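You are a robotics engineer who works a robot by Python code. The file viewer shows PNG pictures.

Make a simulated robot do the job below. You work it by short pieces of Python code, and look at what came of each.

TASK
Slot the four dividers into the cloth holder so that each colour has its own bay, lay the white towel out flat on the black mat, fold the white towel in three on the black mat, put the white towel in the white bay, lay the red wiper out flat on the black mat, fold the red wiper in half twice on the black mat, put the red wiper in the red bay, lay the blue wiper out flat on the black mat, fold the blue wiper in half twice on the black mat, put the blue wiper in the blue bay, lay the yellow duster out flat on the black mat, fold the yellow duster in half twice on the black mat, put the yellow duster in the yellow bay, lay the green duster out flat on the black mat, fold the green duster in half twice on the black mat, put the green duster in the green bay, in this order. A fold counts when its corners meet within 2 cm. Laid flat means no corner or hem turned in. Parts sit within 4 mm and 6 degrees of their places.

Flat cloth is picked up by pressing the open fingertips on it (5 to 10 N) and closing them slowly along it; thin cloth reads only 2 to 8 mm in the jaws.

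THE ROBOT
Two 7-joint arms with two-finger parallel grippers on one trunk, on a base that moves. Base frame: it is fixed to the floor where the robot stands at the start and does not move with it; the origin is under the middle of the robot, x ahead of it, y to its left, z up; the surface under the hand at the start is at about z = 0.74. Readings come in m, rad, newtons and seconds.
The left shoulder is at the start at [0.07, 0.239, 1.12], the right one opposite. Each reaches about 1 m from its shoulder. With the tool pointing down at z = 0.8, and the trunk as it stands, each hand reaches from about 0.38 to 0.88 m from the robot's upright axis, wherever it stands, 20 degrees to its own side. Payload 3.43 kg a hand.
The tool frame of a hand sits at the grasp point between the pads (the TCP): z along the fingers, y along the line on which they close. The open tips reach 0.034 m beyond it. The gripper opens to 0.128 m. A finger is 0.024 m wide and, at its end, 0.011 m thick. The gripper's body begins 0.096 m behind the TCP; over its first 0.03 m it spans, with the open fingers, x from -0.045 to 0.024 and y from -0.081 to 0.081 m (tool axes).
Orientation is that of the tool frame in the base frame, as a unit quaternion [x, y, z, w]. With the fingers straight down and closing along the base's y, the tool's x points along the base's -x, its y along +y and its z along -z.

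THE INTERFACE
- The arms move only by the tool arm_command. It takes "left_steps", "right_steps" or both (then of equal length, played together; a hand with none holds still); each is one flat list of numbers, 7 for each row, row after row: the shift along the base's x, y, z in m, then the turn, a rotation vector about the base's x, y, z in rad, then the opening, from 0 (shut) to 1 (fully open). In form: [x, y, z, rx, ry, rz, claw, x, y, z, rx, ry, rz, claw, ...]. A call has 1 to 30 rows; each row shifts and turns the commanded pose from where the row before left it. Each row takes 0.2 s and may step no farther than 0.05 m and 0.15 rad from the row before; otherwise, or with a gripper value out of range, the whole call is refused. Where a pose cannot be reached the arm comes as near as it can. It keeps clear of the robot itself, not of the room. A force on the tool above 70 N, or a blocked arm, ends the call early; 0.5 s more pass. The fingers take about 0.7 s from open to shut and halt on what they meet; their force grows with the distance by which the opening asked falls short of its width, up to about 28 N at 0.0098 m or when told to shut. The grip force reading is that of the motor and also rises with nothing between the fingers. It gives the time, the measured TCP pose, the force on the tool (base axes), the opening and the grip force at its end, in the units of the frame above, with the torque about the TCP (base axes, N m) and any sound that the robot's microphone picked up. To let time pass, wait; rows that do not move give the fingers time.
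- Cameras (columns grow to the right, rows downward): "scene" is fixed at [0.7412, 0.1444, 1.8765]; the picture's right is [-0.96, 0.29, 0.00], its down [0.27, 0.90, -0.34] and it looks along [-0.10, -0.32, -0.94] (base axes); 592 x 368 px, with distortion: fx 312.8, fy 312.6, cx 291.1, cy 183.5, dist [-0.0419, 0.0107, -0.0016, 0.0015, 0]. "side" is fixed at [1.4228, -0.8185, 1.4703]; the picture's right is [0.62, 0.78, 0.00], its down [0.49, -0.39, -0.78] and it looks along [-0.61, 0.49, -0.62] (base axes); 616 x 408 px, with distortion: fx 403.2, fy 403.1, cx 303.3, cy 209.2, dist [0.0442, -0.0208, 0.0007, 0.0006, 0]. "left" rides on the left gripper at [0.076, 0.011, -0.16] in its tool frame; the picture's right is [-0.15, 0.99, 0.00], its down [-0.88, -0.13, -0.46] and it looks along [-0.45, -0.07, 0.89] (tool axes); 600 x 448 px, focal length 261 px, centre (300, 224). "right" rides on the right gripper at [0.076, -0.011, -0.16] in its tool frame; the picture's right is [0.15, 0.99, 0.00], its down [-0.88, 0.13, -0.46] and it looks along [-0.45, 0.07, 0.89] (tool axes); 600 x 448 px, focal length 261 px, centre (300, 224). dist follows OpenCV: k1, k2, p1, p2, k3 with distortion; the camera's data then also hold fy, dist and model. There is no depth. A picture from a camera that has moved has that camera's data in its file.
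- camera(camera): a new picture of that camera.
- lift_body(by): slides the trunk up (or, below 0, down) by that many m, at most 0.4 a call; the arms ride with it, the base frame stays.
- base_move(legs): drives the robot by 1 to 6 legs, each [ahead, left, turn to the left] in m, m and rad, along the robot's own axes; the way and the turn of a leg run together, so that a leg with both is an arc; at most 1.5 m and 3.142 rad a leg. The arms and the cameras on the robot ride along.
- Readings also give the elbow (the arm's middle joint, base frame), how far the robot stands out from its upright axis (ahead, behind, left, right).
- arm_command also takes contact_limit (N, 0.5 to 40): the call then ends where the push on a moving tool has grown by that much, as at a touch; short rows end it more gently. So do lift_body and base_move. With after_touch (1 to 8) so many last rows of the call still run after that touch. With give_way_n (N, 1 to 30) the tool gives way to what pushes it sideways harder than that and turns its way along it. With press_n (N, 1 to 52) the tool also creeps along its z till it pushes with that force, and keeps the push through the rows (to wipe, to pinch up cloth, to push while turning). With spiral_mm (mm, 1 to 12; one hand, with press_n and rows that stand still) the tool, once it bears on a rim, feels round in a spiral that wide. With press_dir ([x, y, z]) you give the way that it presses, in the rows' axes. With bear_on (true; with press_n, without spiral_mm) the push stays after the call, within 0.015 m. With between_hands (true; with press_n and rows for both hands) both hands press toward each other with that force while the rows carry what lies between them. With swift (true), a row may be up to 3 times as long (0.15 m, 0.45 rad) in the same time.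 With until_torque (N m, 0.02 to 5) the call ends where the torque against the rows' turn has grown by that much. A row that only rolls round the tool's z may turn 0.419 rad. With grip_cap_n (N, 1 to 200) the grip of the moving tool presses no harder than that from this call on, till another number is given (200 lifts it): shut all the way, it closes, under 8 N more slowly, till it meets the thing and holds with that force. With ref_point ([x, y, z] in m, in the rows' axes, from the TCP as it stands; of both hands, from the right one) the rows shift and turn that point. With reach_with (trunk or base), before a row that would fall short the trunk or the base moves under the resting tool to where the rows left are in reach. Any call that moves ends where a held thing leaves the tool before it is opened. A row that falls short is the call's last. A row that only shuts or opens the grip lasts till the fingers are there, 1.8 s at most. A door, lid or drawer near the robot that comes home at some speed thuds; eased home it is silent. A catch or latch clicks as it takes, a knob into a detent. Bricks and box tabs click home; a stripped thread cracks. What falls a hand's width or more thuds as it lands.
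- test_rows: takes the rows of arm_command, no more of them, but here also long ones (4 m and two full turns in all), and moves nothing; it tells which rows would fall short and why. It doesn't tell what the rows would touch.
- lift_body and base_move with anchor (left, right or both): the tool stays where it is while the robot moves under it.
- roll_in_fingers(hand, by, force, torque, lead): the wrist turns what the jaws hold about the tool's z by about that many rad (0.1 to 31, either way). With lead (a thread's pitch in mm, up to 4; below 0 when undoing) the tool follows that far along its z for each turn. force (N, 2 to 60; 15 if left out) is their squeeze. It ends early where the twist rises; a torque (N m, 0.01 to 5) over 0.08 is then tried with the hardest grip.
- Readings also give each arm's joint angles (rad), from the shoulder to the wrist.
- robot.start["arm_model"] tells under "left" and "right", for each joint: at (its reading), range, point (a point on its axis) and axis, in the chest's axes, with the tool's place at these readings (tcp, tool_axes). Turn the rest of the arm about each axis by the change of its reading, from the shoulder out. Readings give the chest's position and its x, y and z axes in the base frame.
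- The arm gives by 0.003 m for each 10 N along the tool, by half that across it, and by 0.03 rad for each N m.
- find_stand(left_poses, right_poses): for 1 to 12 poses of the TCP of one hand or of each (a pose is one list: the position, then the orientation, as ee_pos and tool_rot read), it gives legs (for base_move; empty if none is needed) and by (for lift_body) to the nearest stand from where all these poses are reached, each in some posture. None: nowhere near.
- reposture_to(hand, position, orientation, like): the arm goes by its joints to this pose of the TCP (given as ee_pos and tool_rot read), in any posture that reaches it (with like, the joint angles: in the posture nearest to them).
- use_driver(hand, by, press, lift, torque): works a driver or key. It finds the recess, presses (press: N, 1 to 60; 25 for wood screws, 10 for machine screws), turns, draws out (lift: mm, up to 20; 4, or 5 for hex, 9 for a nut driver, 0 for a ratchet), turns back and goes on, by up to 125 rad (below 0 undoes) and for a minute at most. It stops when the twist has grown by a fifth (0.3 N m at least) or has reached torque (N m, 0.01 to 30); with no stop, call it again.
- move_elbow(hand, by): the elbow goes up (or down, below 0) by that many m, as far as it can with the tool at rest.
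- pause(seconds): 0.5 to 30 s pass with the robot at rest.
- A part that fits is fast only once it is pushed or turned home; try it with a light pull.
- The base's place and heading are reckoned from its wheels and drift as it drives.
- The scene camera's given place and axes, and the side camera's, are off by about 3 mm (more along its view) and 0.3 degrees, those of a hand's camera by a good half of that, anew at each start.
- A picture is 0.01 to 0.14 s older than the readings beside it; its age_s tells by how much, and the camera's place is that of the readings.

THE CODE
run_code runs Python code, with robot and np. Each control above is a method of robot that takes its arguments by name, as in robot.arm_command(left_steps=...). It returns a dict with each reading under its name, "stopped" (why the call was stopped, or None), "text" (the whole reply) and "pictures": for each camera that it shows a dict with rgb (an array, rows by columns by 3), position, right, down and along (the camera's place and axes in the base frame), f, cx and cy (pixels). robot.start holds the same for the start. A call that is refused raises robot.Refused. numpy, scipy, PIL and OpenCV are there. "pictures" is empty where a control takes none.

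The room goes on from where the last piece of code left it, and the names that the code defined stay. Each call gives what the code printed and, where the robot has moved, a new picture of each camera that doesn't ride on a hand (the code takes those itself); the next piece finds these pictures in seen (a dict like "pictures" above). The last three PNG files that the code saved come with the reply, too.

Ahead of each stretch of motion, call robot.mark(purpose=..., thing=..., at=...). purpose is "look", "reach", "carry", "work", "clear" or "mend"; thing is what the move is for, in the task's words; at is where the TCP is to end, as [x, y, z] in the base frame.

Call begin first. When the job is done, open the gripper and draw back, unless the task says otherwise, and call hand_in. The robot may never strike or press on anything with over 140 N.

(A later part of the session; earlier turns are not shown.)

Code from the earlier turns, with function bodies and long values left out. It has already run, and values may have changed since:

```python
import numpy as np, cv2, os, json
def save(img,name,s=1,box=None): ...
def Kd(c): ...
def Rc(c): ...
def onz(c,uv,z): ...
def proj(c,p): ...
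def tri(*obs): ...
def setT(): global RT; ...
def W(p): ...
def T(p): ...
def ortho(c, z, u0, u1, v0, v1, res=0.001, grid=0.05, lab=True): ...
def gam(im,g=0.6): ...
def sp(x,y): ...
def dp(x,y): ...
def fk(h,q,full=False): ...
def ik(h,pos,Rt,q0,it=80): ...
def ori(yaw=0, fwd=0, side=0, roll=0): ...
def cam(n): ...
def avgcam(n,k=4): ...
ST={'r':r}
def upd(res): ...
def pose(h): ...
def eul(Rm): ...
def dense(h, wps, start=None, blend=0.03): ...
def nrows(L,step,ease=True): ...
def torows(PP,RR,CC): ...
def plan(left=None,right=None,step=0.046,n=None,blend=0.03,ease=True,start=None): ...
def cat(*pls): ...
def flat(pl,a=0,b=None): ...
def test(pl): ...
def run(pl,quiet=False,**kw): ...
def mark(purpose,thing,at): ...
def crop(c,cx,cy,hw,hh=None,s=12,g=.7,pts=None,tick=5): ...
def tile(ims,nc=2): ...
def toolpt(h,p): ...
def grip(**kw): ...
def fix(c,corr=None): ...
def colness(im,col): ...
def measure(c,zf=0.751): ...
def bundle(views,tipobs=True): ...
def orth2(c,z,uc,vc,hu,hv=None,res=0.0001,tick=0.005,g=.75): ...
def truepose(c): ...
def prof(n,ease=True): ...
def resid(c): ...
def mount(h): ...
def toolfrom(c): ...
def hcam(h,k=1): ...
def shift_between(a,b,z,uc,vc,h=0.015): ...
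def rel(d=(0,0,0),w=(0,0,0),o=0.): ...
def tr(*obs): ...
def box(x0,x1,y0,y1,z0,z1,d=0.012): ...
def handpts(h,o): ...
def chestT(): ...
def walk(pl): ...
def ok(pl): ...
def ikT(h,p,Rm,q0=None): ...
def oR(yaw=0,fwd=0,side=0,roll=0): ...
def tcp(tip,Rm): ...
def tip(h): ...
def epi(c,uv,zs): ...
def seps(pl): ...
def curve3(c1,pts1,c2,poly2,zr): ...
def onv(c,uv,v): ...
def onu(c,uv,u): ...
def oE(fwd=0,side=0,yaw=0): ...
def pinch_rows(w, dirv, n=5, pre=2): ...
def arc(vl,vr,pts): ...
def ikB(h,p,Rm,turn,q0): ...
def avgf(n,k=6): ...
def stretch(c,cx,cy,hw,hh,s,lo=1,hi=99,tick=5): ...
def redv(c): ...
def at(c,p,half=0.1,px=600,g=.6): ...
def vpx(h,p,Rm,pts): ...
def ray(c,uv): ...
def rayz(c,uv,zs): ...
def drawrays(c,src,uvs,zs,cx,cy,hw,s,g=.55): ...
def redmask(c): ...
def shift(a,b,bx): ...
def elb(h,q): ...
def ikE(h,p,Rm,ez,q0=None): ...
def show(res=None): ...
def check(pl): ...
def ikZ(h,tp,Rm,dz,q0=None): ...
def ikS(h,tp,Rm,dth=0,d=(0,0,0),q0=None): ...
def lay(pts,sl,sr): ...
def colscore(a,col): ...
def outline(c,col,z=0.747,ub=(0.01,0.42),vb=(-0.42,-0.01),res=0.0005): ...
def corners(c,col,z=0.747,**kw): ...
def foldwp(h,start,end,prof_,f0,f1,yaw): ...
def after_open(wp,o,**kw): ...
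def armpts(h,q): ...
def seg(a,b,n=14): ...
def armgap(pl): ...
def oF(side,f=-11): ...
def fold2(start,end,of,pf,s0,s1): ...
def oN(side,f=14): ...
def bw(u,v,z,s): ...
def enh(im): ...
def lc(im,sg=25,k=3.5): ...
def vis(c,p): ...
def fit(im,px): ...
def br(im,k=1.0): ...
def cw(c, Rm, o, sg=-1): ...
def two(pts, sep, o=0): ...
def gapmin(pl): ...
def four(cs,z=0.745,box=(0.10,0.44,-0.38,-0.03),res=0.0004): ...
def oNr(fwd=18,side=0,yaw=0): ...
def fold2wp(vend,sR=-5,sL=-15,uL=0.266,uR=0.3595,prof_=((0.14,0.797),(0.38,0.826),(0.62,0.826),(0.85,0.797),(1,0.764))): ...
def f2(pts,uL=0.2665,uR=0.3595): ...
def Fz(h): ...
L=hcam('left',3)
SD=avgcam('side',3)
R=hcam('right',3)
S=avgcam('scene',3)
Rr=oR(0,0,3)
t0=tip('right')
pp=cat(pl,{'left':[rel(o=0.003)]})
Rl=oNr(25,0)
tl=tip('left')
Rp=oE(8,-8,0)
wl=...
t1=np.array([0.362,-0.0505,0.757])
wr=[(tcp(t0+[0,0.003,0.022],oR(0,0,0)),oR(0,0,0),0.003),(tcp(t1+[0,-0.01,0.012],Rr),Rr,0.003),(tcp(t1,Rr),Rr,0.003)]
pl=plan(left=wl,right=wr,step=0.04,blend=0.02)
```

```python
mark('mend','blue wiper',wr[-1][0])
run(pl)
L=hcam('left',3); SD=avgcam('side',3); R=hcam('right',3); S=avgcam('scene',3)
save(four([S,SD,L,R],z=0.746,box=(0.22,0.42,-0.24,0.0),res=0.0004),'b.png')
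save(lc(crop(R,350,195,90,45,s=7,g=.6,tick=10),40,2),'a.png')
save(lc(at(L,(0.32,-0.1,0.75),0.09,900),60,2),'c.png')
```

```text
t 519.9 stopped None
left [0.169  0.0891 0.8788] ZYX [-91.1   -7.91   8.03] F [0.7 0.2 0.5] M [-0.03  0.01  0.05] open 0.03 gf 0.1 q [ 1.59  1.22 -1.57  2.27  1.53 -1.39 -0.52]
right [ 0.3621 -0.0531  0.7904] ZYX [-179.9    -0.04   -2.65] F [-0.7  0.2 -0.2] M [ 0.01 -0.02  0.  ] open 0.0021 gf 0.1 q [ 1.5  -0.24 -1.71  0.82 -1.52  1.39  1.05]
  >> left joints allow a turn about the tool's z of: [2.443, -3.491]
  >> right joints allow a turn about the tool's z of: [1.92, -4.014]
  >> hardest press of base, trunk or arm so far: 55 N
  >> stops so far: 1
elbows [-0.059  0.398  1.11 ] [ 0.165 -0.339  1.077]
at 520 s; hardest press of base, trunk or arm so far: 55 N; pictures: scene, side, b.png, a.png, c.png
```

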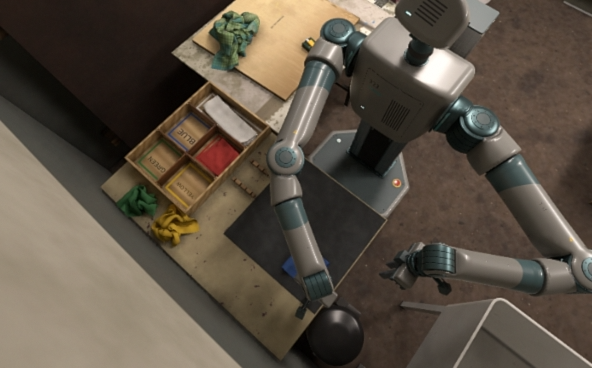

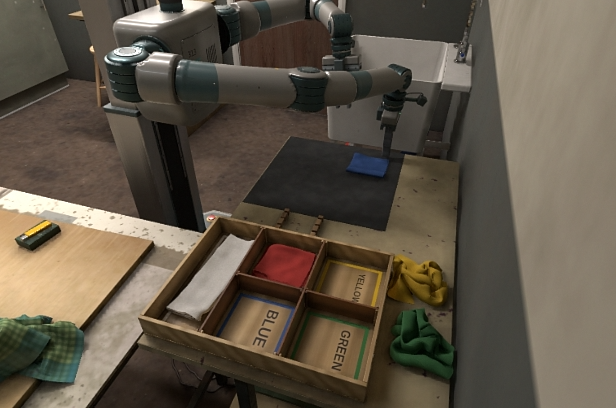

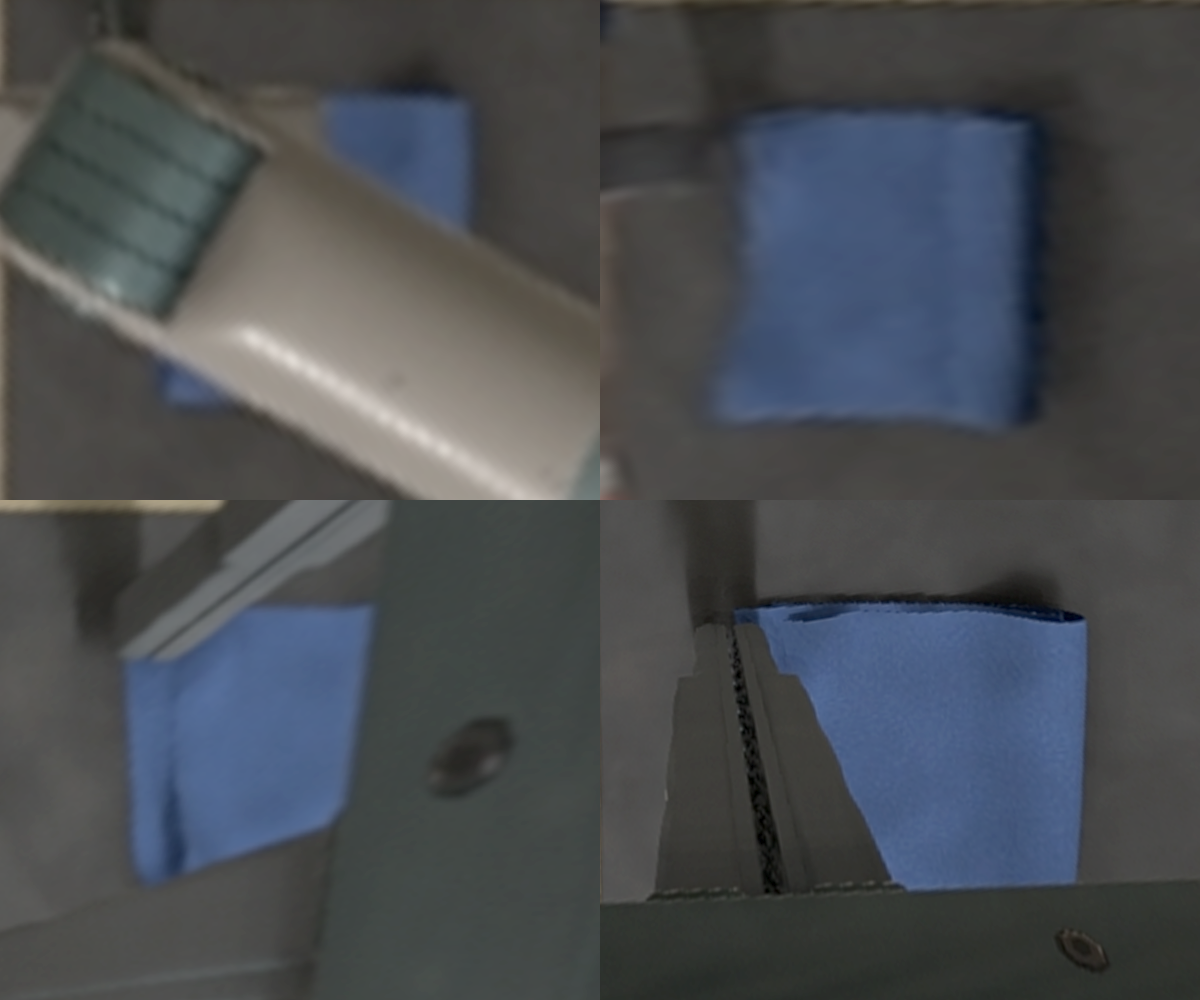

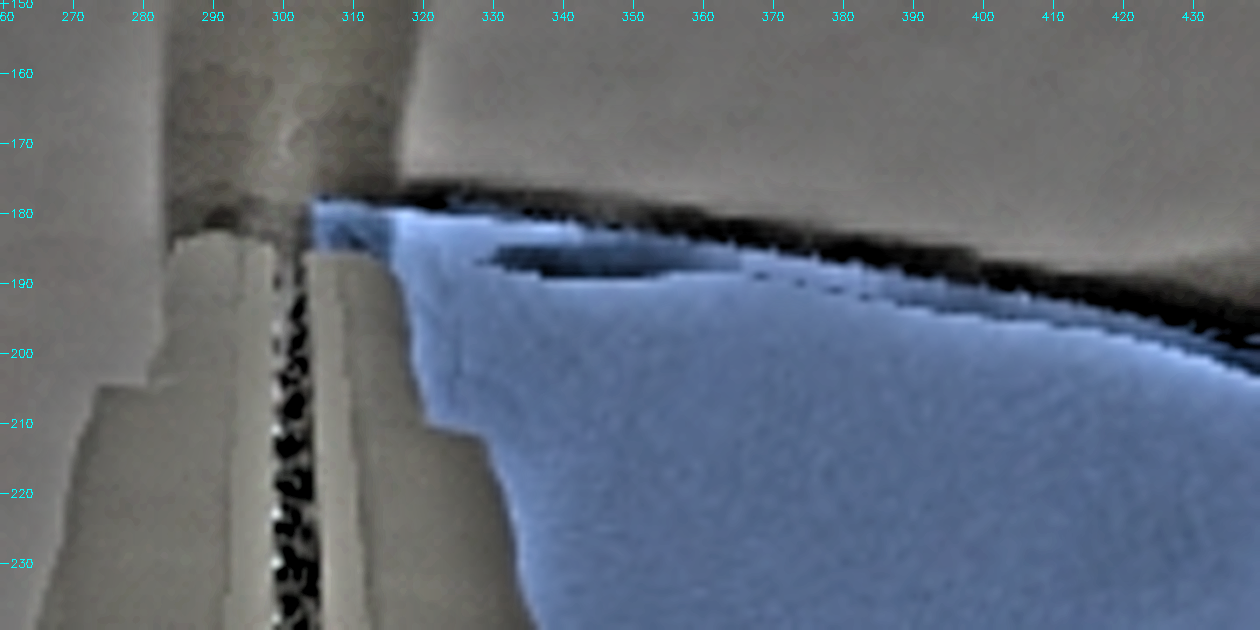

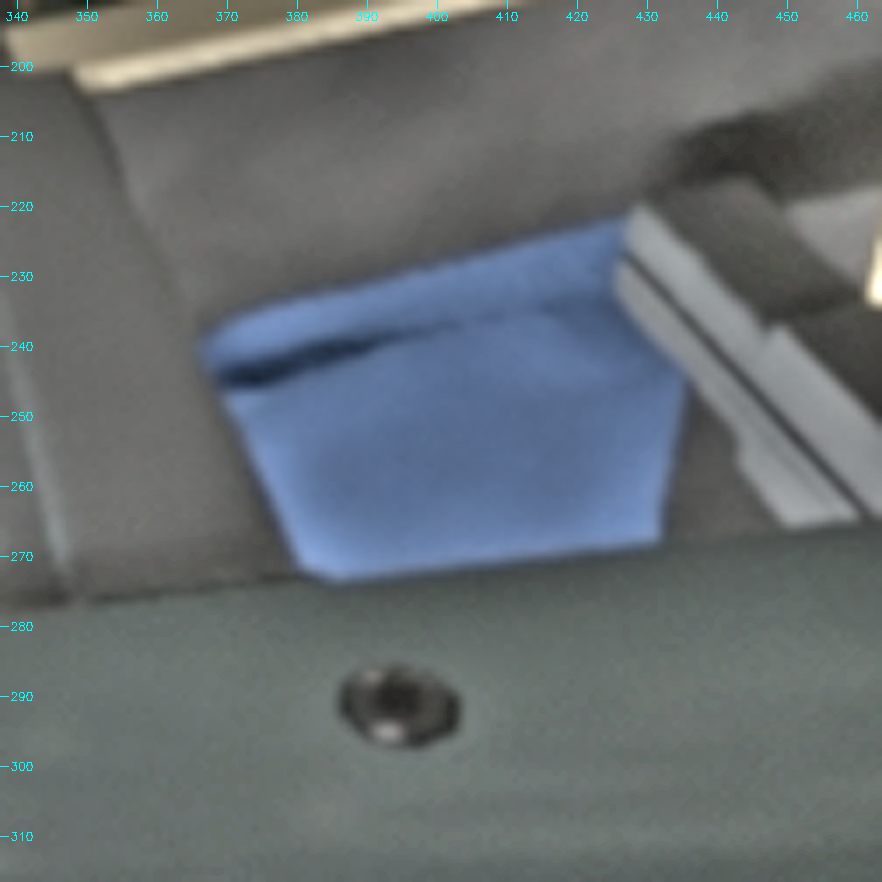

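```python
t1=np.array([0.362,-0.0495,0.7455])
mark('mend','blue wiper',tcp(t1+[0,-0.011,0],Rr))
run(plan(right=[(tcp(t1,Rr),Rr,0.003)],n=2),quiet=True)
for i in range(3):
    run({'right':[rel(o=0.003)]*3},quiet=True,press_n=3,press_dir=[0,0,-1])
    print(Fz('right'),tip('right'))
    if Fz('right')>1.2: break
run({'right':[rel((0,-0.003,0),o=0.003)]*4},quiet=True,press_n=2.5,press_dir=[0,0,-1])
print(Fz('right'),tip('right'))
t0=tip('right')
pl=plan(right=[(tcp(t0+[0,0,0.02],Rr),Rr,0.006),(tcp((0.345,-0.115,0.80),oR(0,0,4)),oR(0,0,4),0.034)],step=0.025,blend=0.012)
mark('reach','blue wiper',tcp((0.345,-0.115,0.80),oR(0,0,4)))
run(pl)
L=hcam('left',3); SD=avgcam('side',3); R=hcam('right',3); S=avgcam('scene',3)
save(four([S,SD,L,R],z=0.746,box=(0.22,0.42,-0.24,0.0),res=0.0004),'b.png')
save(lc(at(R,(0.35,-0.09,0.745),0.055,900),60,2),'a.png')
save(lc(at(L,(0.32,-0.1,0.75),0.09,900),60,2),'c.png')
```

```text
4.6 [ 0.3609 -0.0485  0.7445]
4.0 [ 0.3621 -0.0606  0.7448]
t 524.5 stopped None
left [0.1709 0.0888 0.8779] ZYX [-91.1   -7.97   7.93] F [ 0.2 -0.2  0.2] M [ 0.   -0.04  0.01] open 0.03 gf 0.1 q [ 1.59  1.22 -1.57  2.27  1.53 -1.39 -0.52]
right [ 0.3446 -0.118   0.8322] ZYX [-179.79   -0.07   -3.73] F [-0.6 -1.1  0. ] M [0.02 0.01 0.04] open 0.0337 gf 0.0 q [ 1.57 -0.02 -1.68  1.17 -1.5   1.4   1.18]
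  >> right joints allow a turn about the tool's z of: [1.745, -4.189]
  >> hardest press of base, trunk or arm so far: 55 N
  >> stops so far: 1
elbows [-0.064  0.398  1.107] [ 0.184 -0.437  1.106]
at 524 s; hardest press of base, trunk or arm so far: 55 N; pictures: scene, side, b.png, a.png, c.png
```

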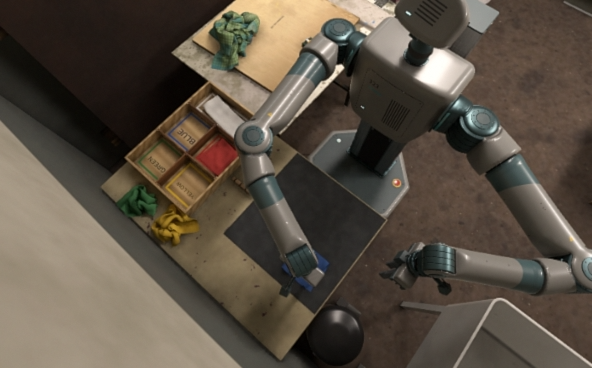

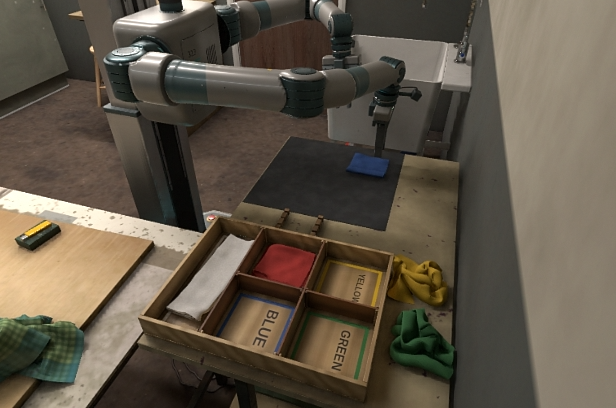

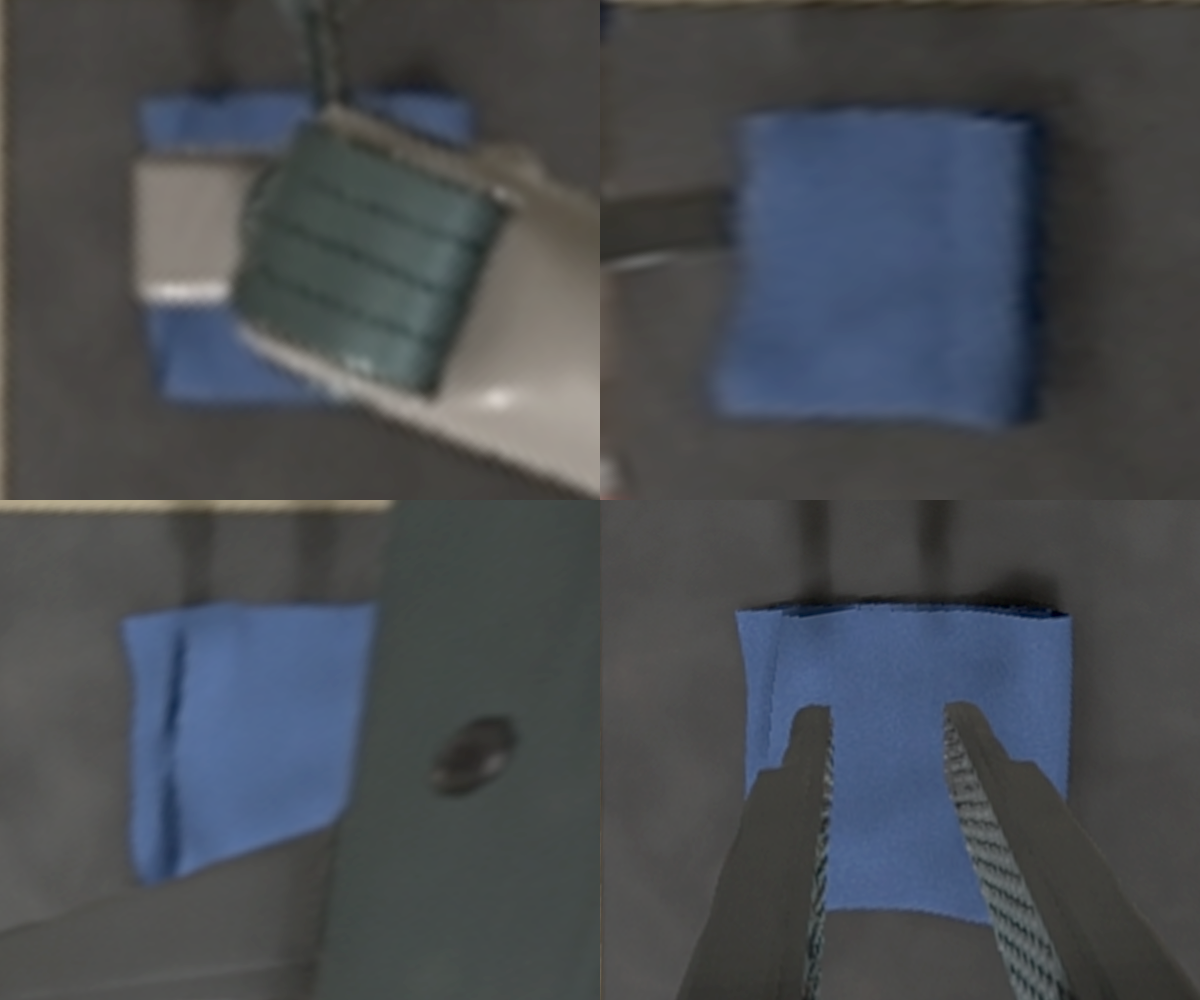

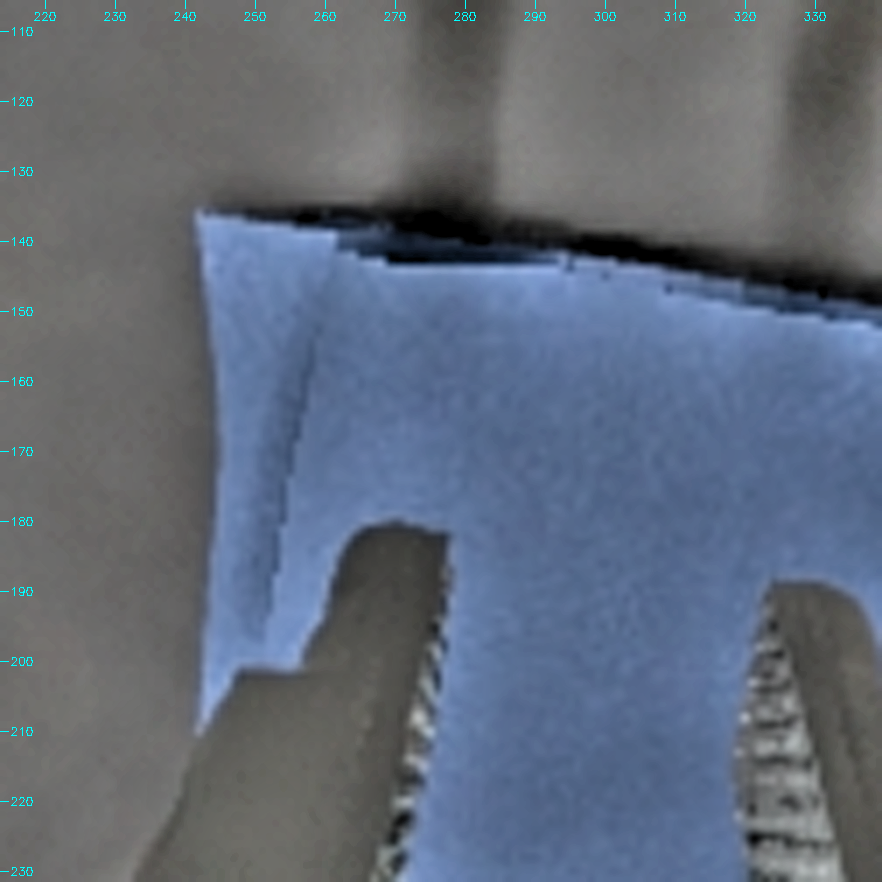

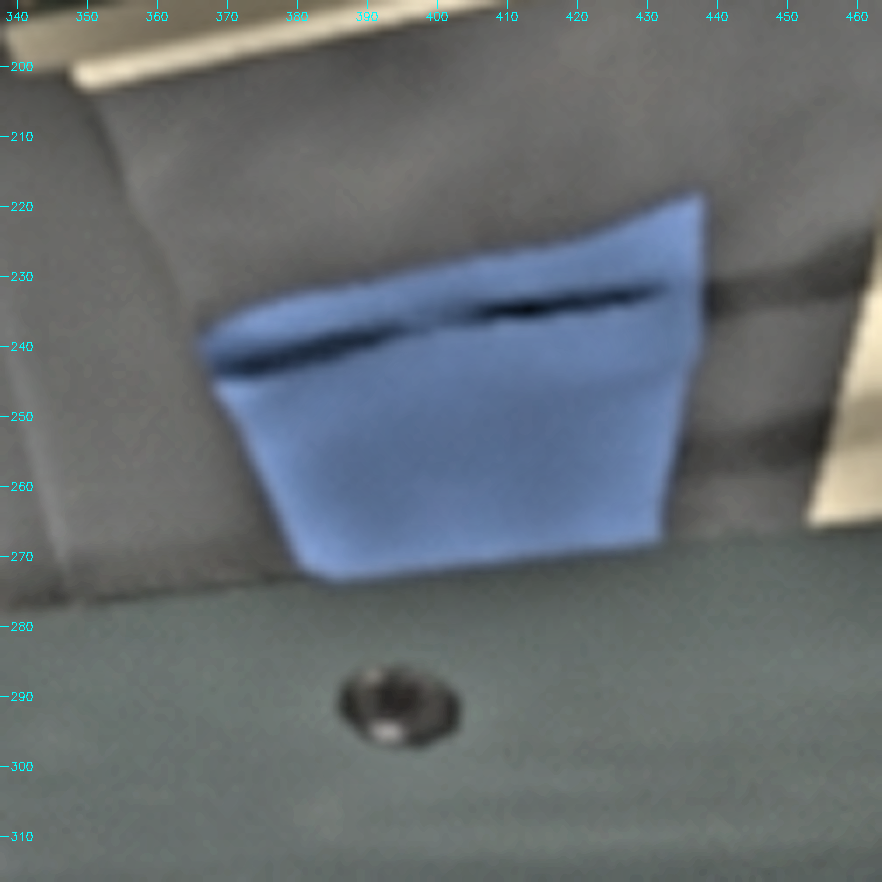

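```python
R=hcam('right',8)
o=ortho(fix(R),0.746,0.355,0.395,-0.20,-0.04,0.0001,0.01)
save(gam(o,.6),'a.png')
save(np.vstack([lc(crop(R,280,143,45,14,s=16,g=.6),60,2),lc(crop(R,355,153,45,14,s=16,g=.6),60,2)]),'b.png')
print(T(onz(fix(R),(241.5,135.7),0.744)),T(onz(fix(R),(262,140),0.747)),T(fix(R)['position']))
```

```text
[ 0.3754 -0.0534  0.744 ] [ 0.3752 -0.0732  0.747 ] [ 0.4217 -0.1164  0.9929]
at 524 s; hardest press of base, trunk or arm so far: 55 N; pictures: a.png, b.png
```

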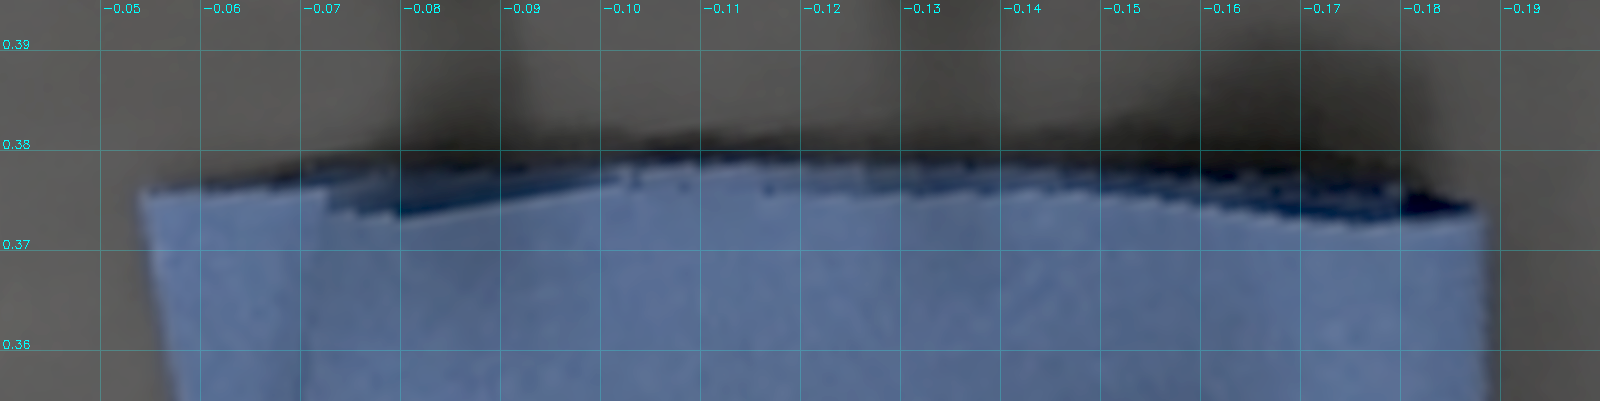

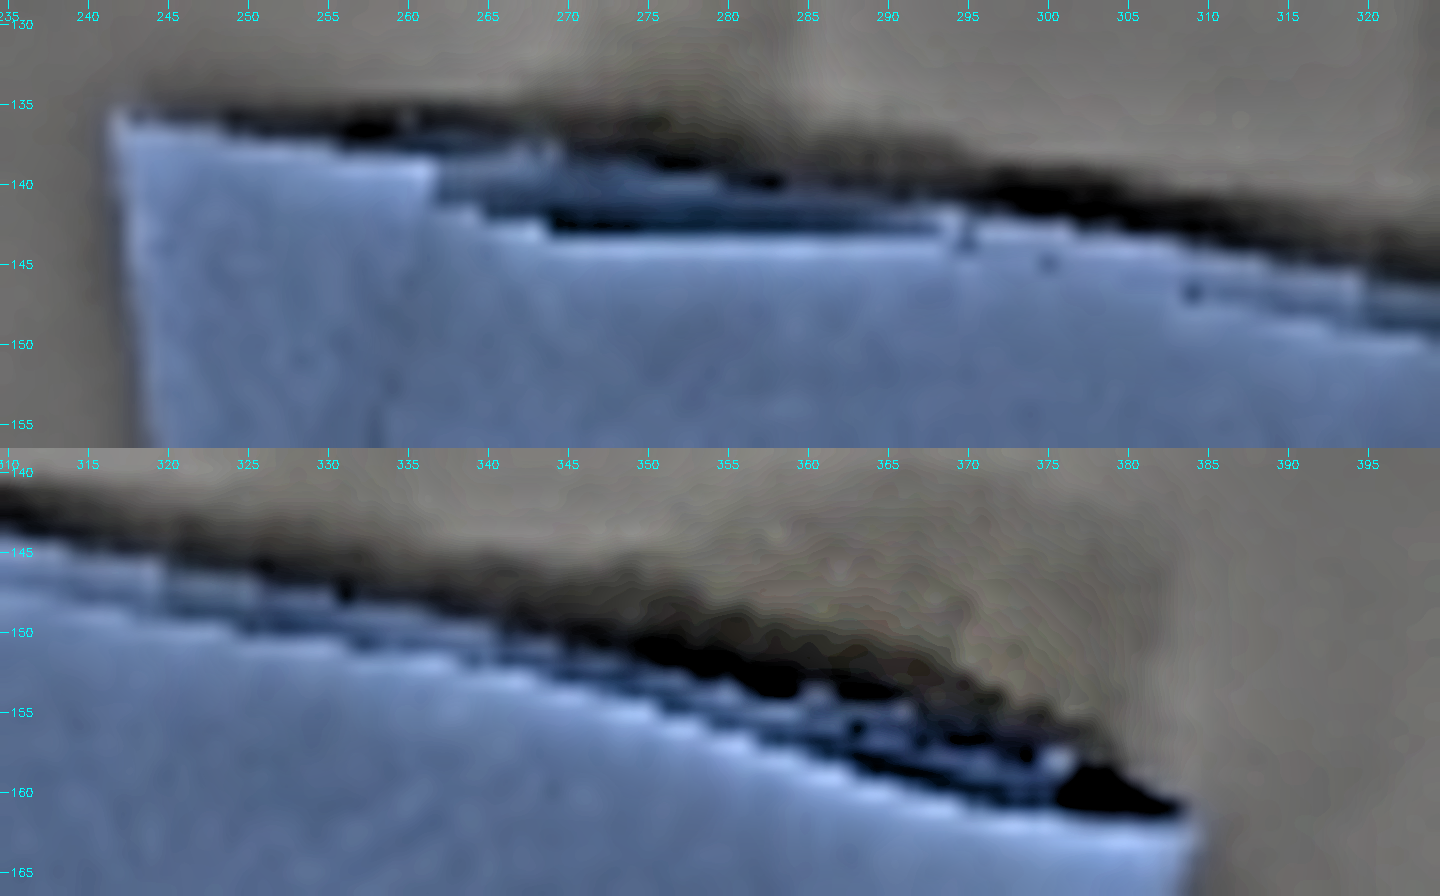

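```python
Rr=oR(0,0,-0.9); Rl=oNr(25,6)
tR=np.array([0.359,-0.0845,0.760]); tL=np.array([0.266,-0.070,0.785])
wl=[(tcp((0.21,-0.02,0.83),ori(0,18,0,-35)),ori(0,18,0,-35),0.026),(tcp(tL,Rl),Rl,0.026)]
wr=[(tcp(tR+[0,0,0.02],Rr),Rr,0.041),(tcp(tR,Rr),Rr,0.041)]
pl=plan(left=wl,right=wr,step=0.044,blend=0.02)
print(len(pl['right']),ok(pl),armgap(pl),gapmin(pl))
```

```text
hands apart (0.058, 14) max u {'left': 0.278, 'right': 0.459} body z {'left': 0.882, 'right': 0.889} finger z {'left': 0.777, 'right': 0.759}
 | left elbow z>=1.04 margin (0.17, 4) q [ 1.38  0.64 -1.58  2.2   0.94 -1.66  1.57] | right elbow z>=1.08 margin (0.2, 2) q [ 1.52 -0.2  -1.73  0.88 -1.52  1.43  1.07]
rows 14 | every row is in reach
14 True [0.304 0.297 0.284 0.27  0.256 0.243 0.231 0.22  0.211 0.201 0.19  0.181 0.172 0.163 0.159] 0.05825790972032641
at 524 s; hardest press of base, trunk or arm so far: 55 N; pictures: scene, side
```

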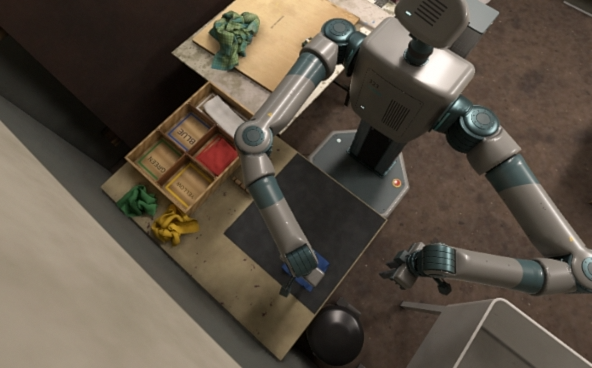

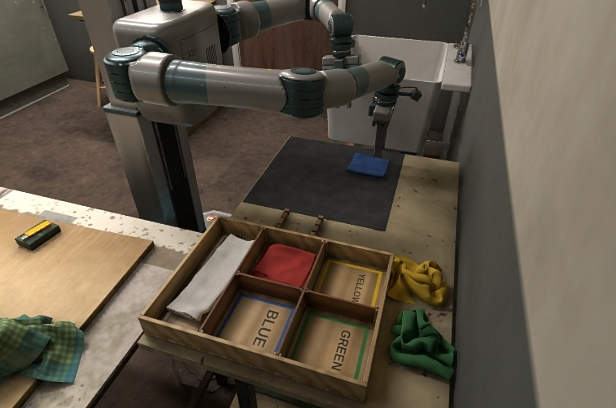

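```python
mark('mend','blue wiper',tcp(tR-[0,0,0.015],Rr))
run(pl,quiet=True)
d=np.array([0.359,-0.0845,0.7465])-tip('right'); print(d)
run({'right':[rel(d*0.6,o=0.041),rel(d*0.4,o=0.041)]},quiet=True)
run({'right':[rel(o=0.041)]*4},press_n=6,press_dir=[0,0,-1])
print(tip('left'),tip('right'))
L=hcam('left',3); SD=avgcam('side',3); R=hcam('right',3); S=avgcam('scene',3)
save(four([S,SD,L,R],z=0.746,box=(0.22,0.42,-0.20,0.0),res=0.0004),'b.png')
save(np.hstack([lc(crop(R,300,190,50,s=9,g=.6),40,2),lc(crop(L,300,190,50,s=9,g=.6),40,2)]),'a.png')
save(lc(crop(SD,368,163,28,20,s=20,g=.6),60,2),'c.png')
```

```text
[ 0.0005  0.0006 -0.0131]
t 529.4 stopped None
left [ 0.2516 -0.0742  0.8175] ZYX [ -0.26 -24.79   5.98] F [0.9 1.1 0.2] M [-0.01  0.03 -0.04] open 0.0273 gf 0.1 q [ 1.38  0.65 -1.57  2.22  0.94 -1.67  1.57]
right [ 0.361  -0.0836  0.7793] ZYX [179.59  -0.04   0.94] F [-0.5  0.1  6.7] M [-0.11 -0.   -0.01] open 0.0414 gf 0.0 q [ 1.5  -0.2  -1.74  0.88 -1.53  1.41  1.09]
  >> right joints allow a turn about the tool's z of: [1.92, -4.014]
  >> hardest press of base, trunk or arm so far: 55 N
  >> stops so far: 1
elbows [0.114 0.239 1.037] [ 0.174 -0.357  1.071]
[ 0.2658 -0.0708  0.7868] [ 0.361  -0.0842  0.7453]
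at 529 s; hardest press of base, trunk or arm so far: 55 N; pictures: scene, side, b.png, a.png, c.png
```

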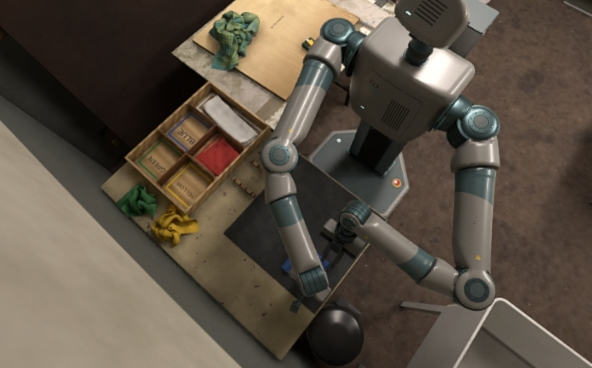

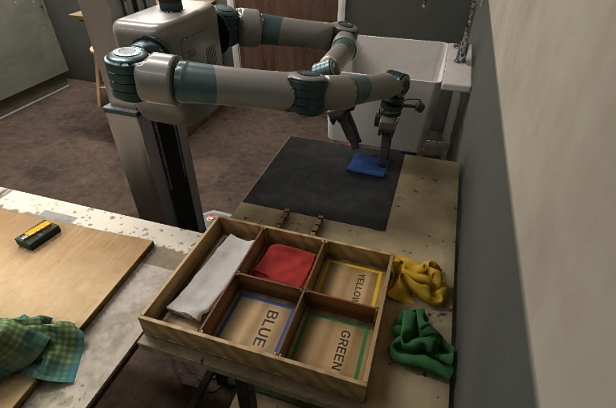

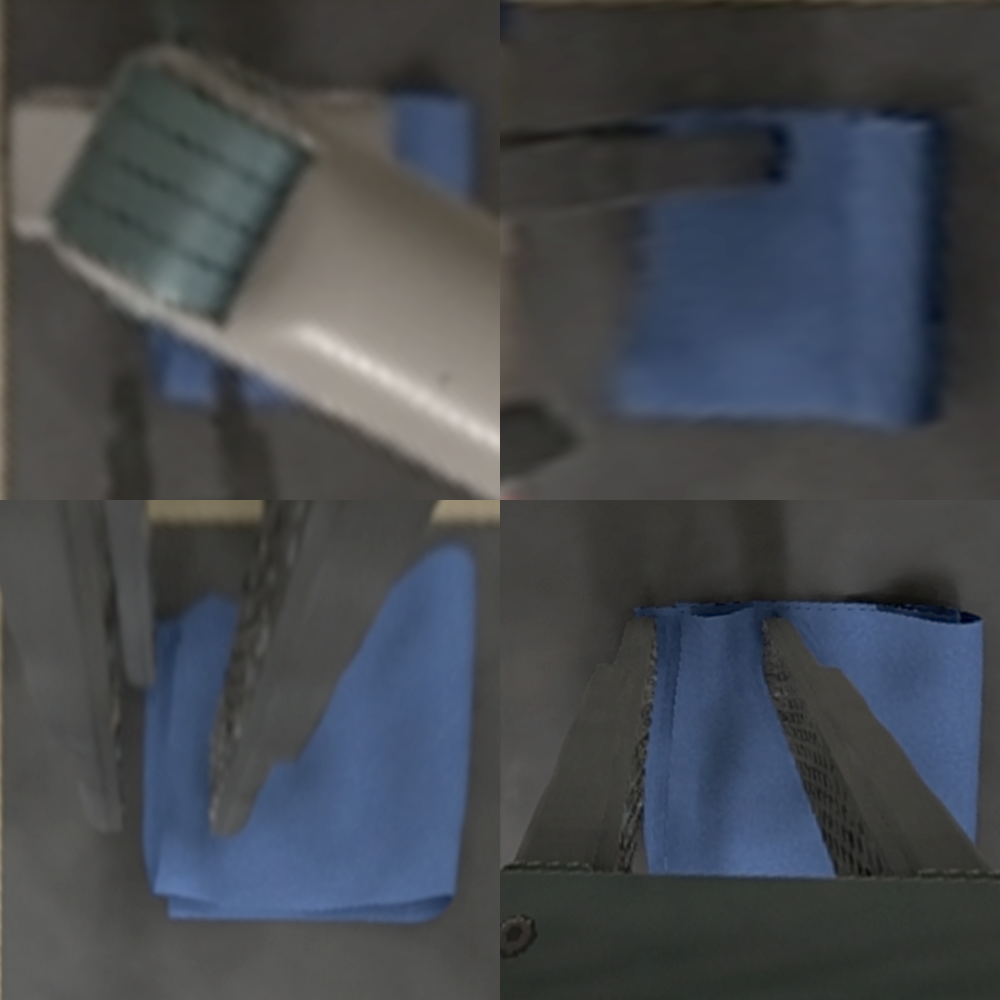

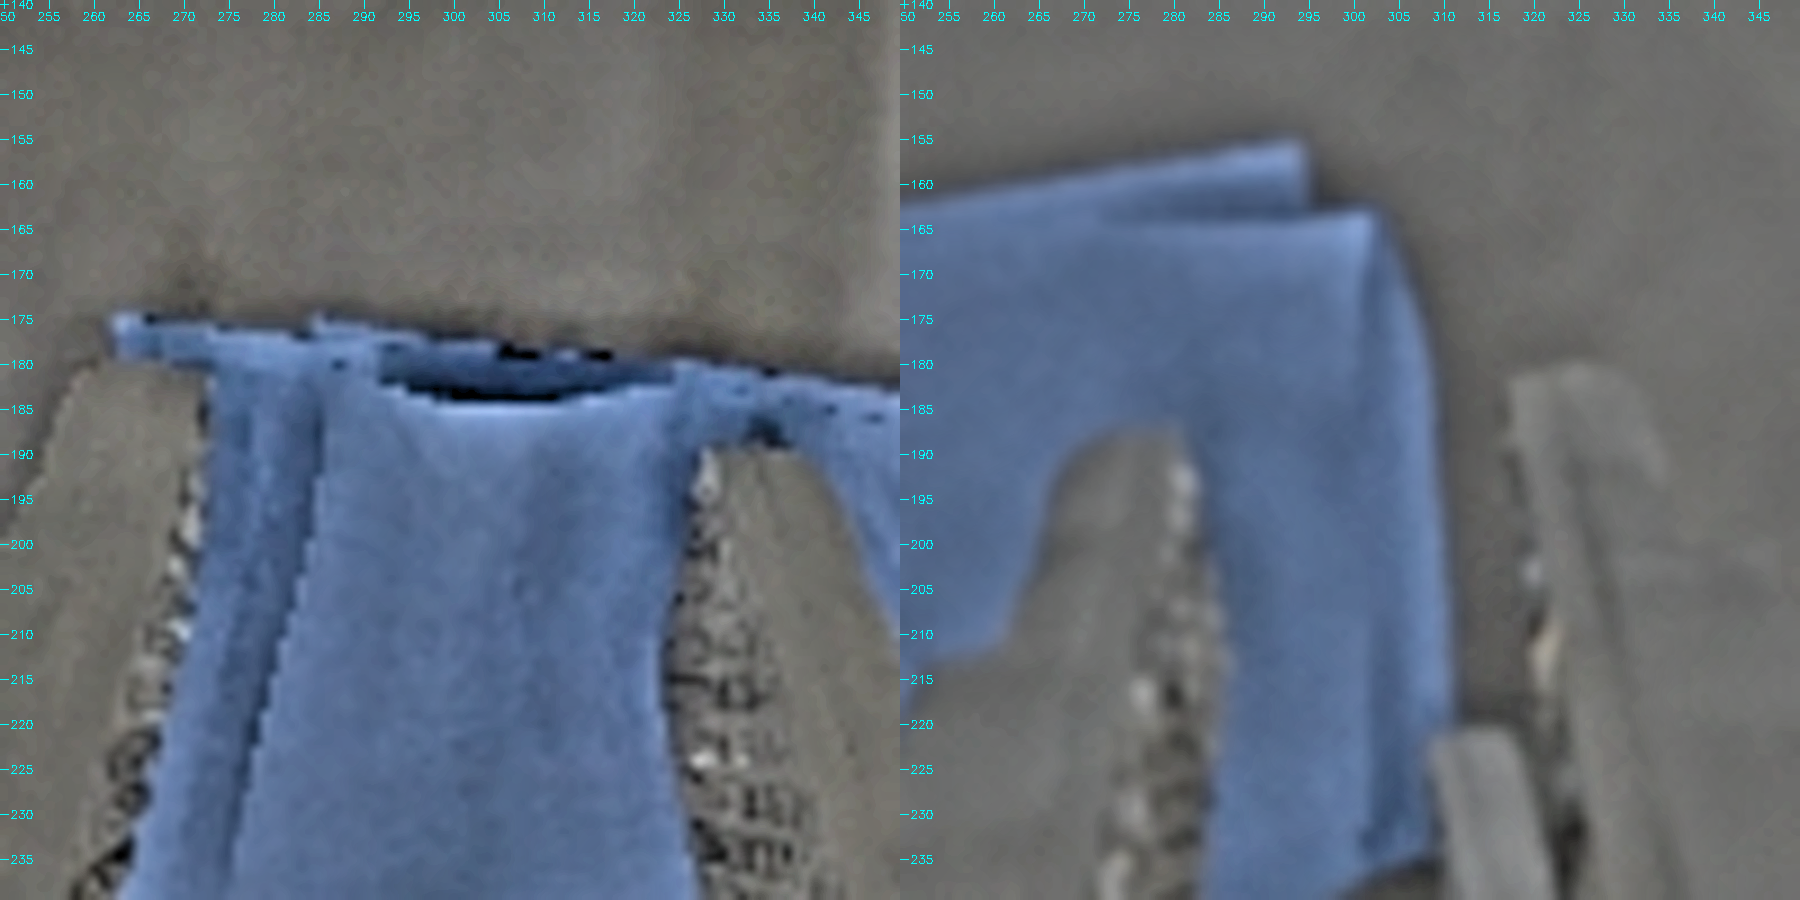

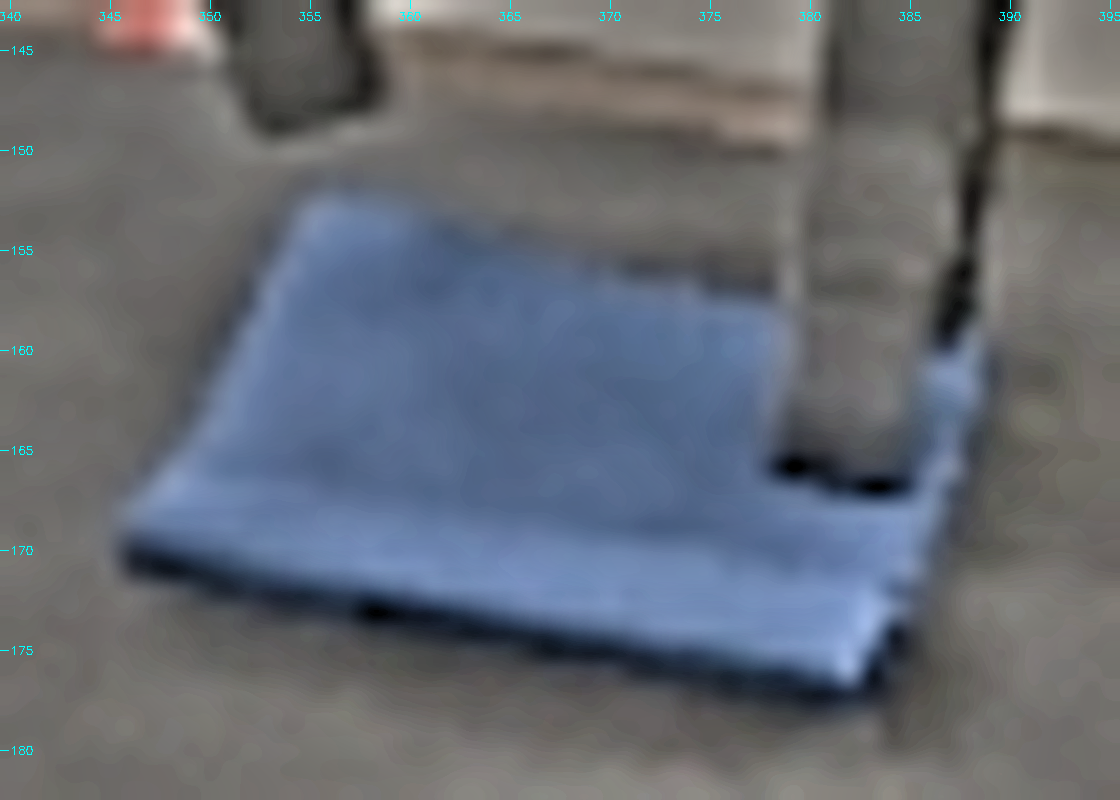

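```python
mark('mend','blue wiper',pose('right')[0])
rows=[rel((0,0.002,0),o=0.041-0.004*(i+1)) for i in range(4)]
run({'right':rows},press_n=6,press_dir=[0,0,-1])
R1=hcam('right',2)
save(lc(crop(R1,300,190,50,s=9,g=.6),40,2),'a.png'); print(tip('right'))
```

```text
t 530.8 stopped None
left [ 0.2517 -0.0742  0.8174] ZYX [ -0.26 -24.79   5.98] F [-0.8  0.6  0.6] M [0.01 0.01 0.02] open 0.0273 gf 0.1 q [ 1.38  0.65 -1.57  2.22  0.94 -1.67  1.57]
right [ 0.3616 -0.0769  0.7795] ZYX [179.48  -0.18   1.02] F [ 1.7 -2.8  5.9] M [-0.17 -0.07 -0.03] open 0.0233 gf 1.3 q [ 1.5  -0.23 -1.74  0.84 -1.53  1.42  1.07]
  >> right joints allow a turn about the tool's z of: [1.92, -4.014]
  >> hardest press of base, trunk or arm so far: 55 N
  >> stops so far: 1
elbows [0.114 0.239 1.037] [ 0.168 -0.347  1.073]
[ 0.3615 -0.0775  0.7455]
at 531 s; hardest press of base, trunk or arm so far: 55 N; pictures: scene, side, a.png
```

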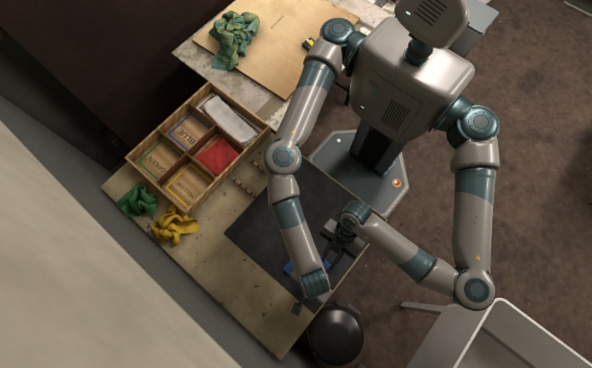

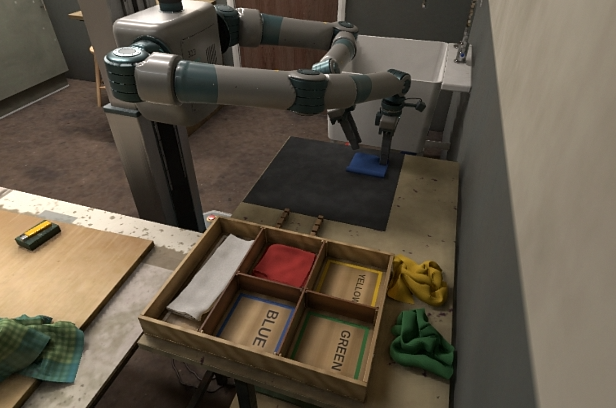

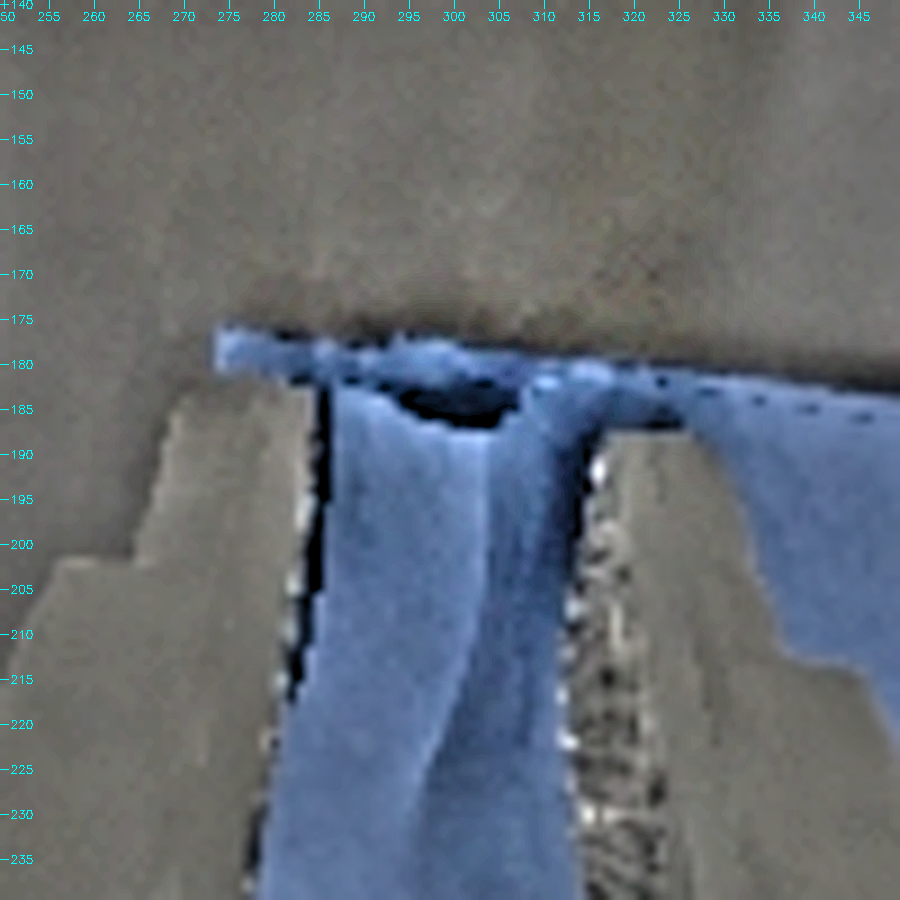

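```python
def share(h):
    r=ST['r']; k=[k for k in r if k.startswith(h) and 'force' in k and 'grip' not in k][0]; km=[k for k in r if k.startswith(h) and 'torque' in k][0]
    F=RT.T@np.array(r[k]); M=RT.T@np.array(r[km]); p,Rm=pose(h); d=0.034*Rm[:,2]
    Mt=M-np.cross(d,F); return dict(F=F.round(1),du=round(-Mt[1]/F[2],4),dv=round(Mt[0]/F[2],4))
run({'right':[rel((0,0.0004,0),(-0.7,0,0),o=0.025)]*2+[rel(o=0.025)]*2},quiet=True,press_n=8,press_dir=[0,0,-1])
print(share('right'),tip('right')); show()
```

```text
{'F': array([-0.2, -1.8,  8.5]), 'du': np.float64(-0.006), 'dv': np.float64(-0.0038)} [ 0.3617 -0.078   0.7448]
t 531.8 stopped None
left [ 0.2516 -0.0742  0.8175] ZYX [ -0.26 -24.79   5.98] F [0.1 0.  0.3] M [-0.02  0.02 -0.01] open 0.0273 gf 0.0 q [ 1.38  0.65 -1.57  2.22  0.94 -1.67  1.57]
right [ 0.3616 -0.0765  0.7788] ZYX [179.85   0.08   2.54] F [-0.2 -1.8  8.5] M [-0.11  0.06  0.03] open 0.0232 gf 1.3 q [ 1.5  -0.25 -1.75  0.81 -1.53  1.44  1.06]
  >> right joints allow a turn about the tool's z of: [1.92, -4.014]
  >> hardest press of base, trunk or arm so far: 55 N
  >> stops so far: 1
elbows [0.119 0.235 1.041] [ 0.167 -0.337  1.074]
at 532 s; hardest press of base, trunk or arm so far: 55 N; pictures: scene, side
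```

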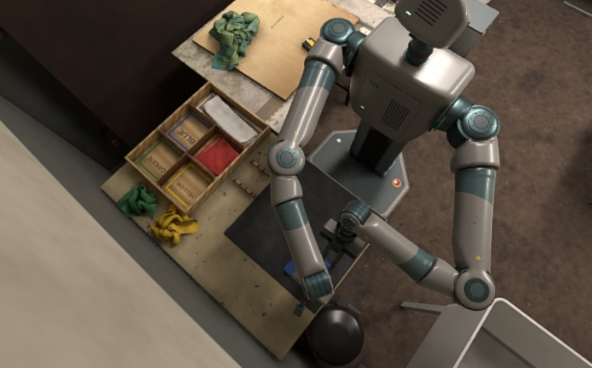

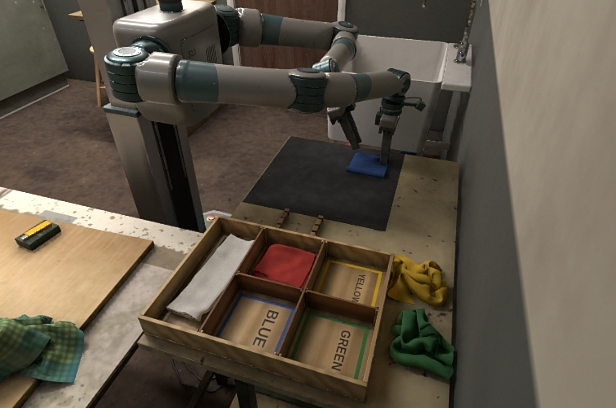

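```python
run({'right':pinch_rows(0.024,(0,-1,0),n=5,pre=0)},press_n=7,press_dir=[0,0,-1])
R1=hcam('right',2); print(tip('right'))
run({'right':[rel((0,0,0.003)),rel((0,0,0.004)),rel((0,0,0.005)),rel((0,0,0.005))]})
L=hcam('left',3); SD=avgcam('side',3); R=hcam('right',3); S=avgcam('scene',3)
save(np.hstack([lc(crop(R1,300,190,50,s=9,g=.6),40,2),lc(crop(R,300,190,50,s=9,g=.6),40,2)]),'a.png')
save(lc(crop(L,300,200,60,s=8,g=.6),40,2),'b.png')
save(lc(crop(SD,368,163,28,20,s=20,g=.6),60,2),'c.png')
```

```text
t 533.6 stopped None
left [ 0.2517 -0.0741  0.8175] ZYX [ -0.09 -24.73   5.72] F [-0.1 -0.1 -0.3] M [-0.01 -0.03 -0.02] open 0.0273 gf 0.1 q [ 1.38  0.65 -1.57  2.22  0.94 -1.67  1.57]
right [ 0.3597 -0.0843  0.779 ] ZYX [179.74   0.07   2.17] F [0.5 2.4 7.4] M [ 0.06 -0.    0.  ] open 0.002 gf 27.8 q [ 1.5  -0.22 -1.75  0.86 -1.54  1.43  1.08]
  >> right joints allow a turn about the tool's z of: [1.92, -4.014]
  >> hardest press of base, trunk or arm so far: 55 N
  >> stops so far: 1
elbows [0.116 0.236 1.043] [ 0.172 -0.354  1.071]
[ 0.3597 -0.0856  0.745 ]
t 534.8 stopped None
left [ 0.2519 -0.0742  0.8175] ZYX [ -0.09 -24.73   5.72] F [-0.3  0.5  0.8] M [-0.02 -0.01 -0.02] open 0.0273 gf 0.1 q [ 1.38  0.65 -1.57  2.22  0.94 -1.67  1.57]
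right [ 0.3604 -0.0845  0.7929] ZYX [179.84  -0.11   2.36] F [0.4 0.  1.1] M [-0.01 -0.02  0.02] open 0.002 gf 27.8 q [ 1.52 -0.21 -1.74  0.87 -1.52  1.45  1.08]
  >> right joints allow a turn about the tool's z of: [1.92, -4.014]
  >> hardest press of base, trunk or arm so far: 55 N
  >> stops so far: 1
elbows [0.116 0.236 1.043] [ 0.171 -0.355  1.082]
at 535 s; hardest press of base, trunk or arm so far: 55 N; pictures: scene, side, a.png, b.png, c.png
```

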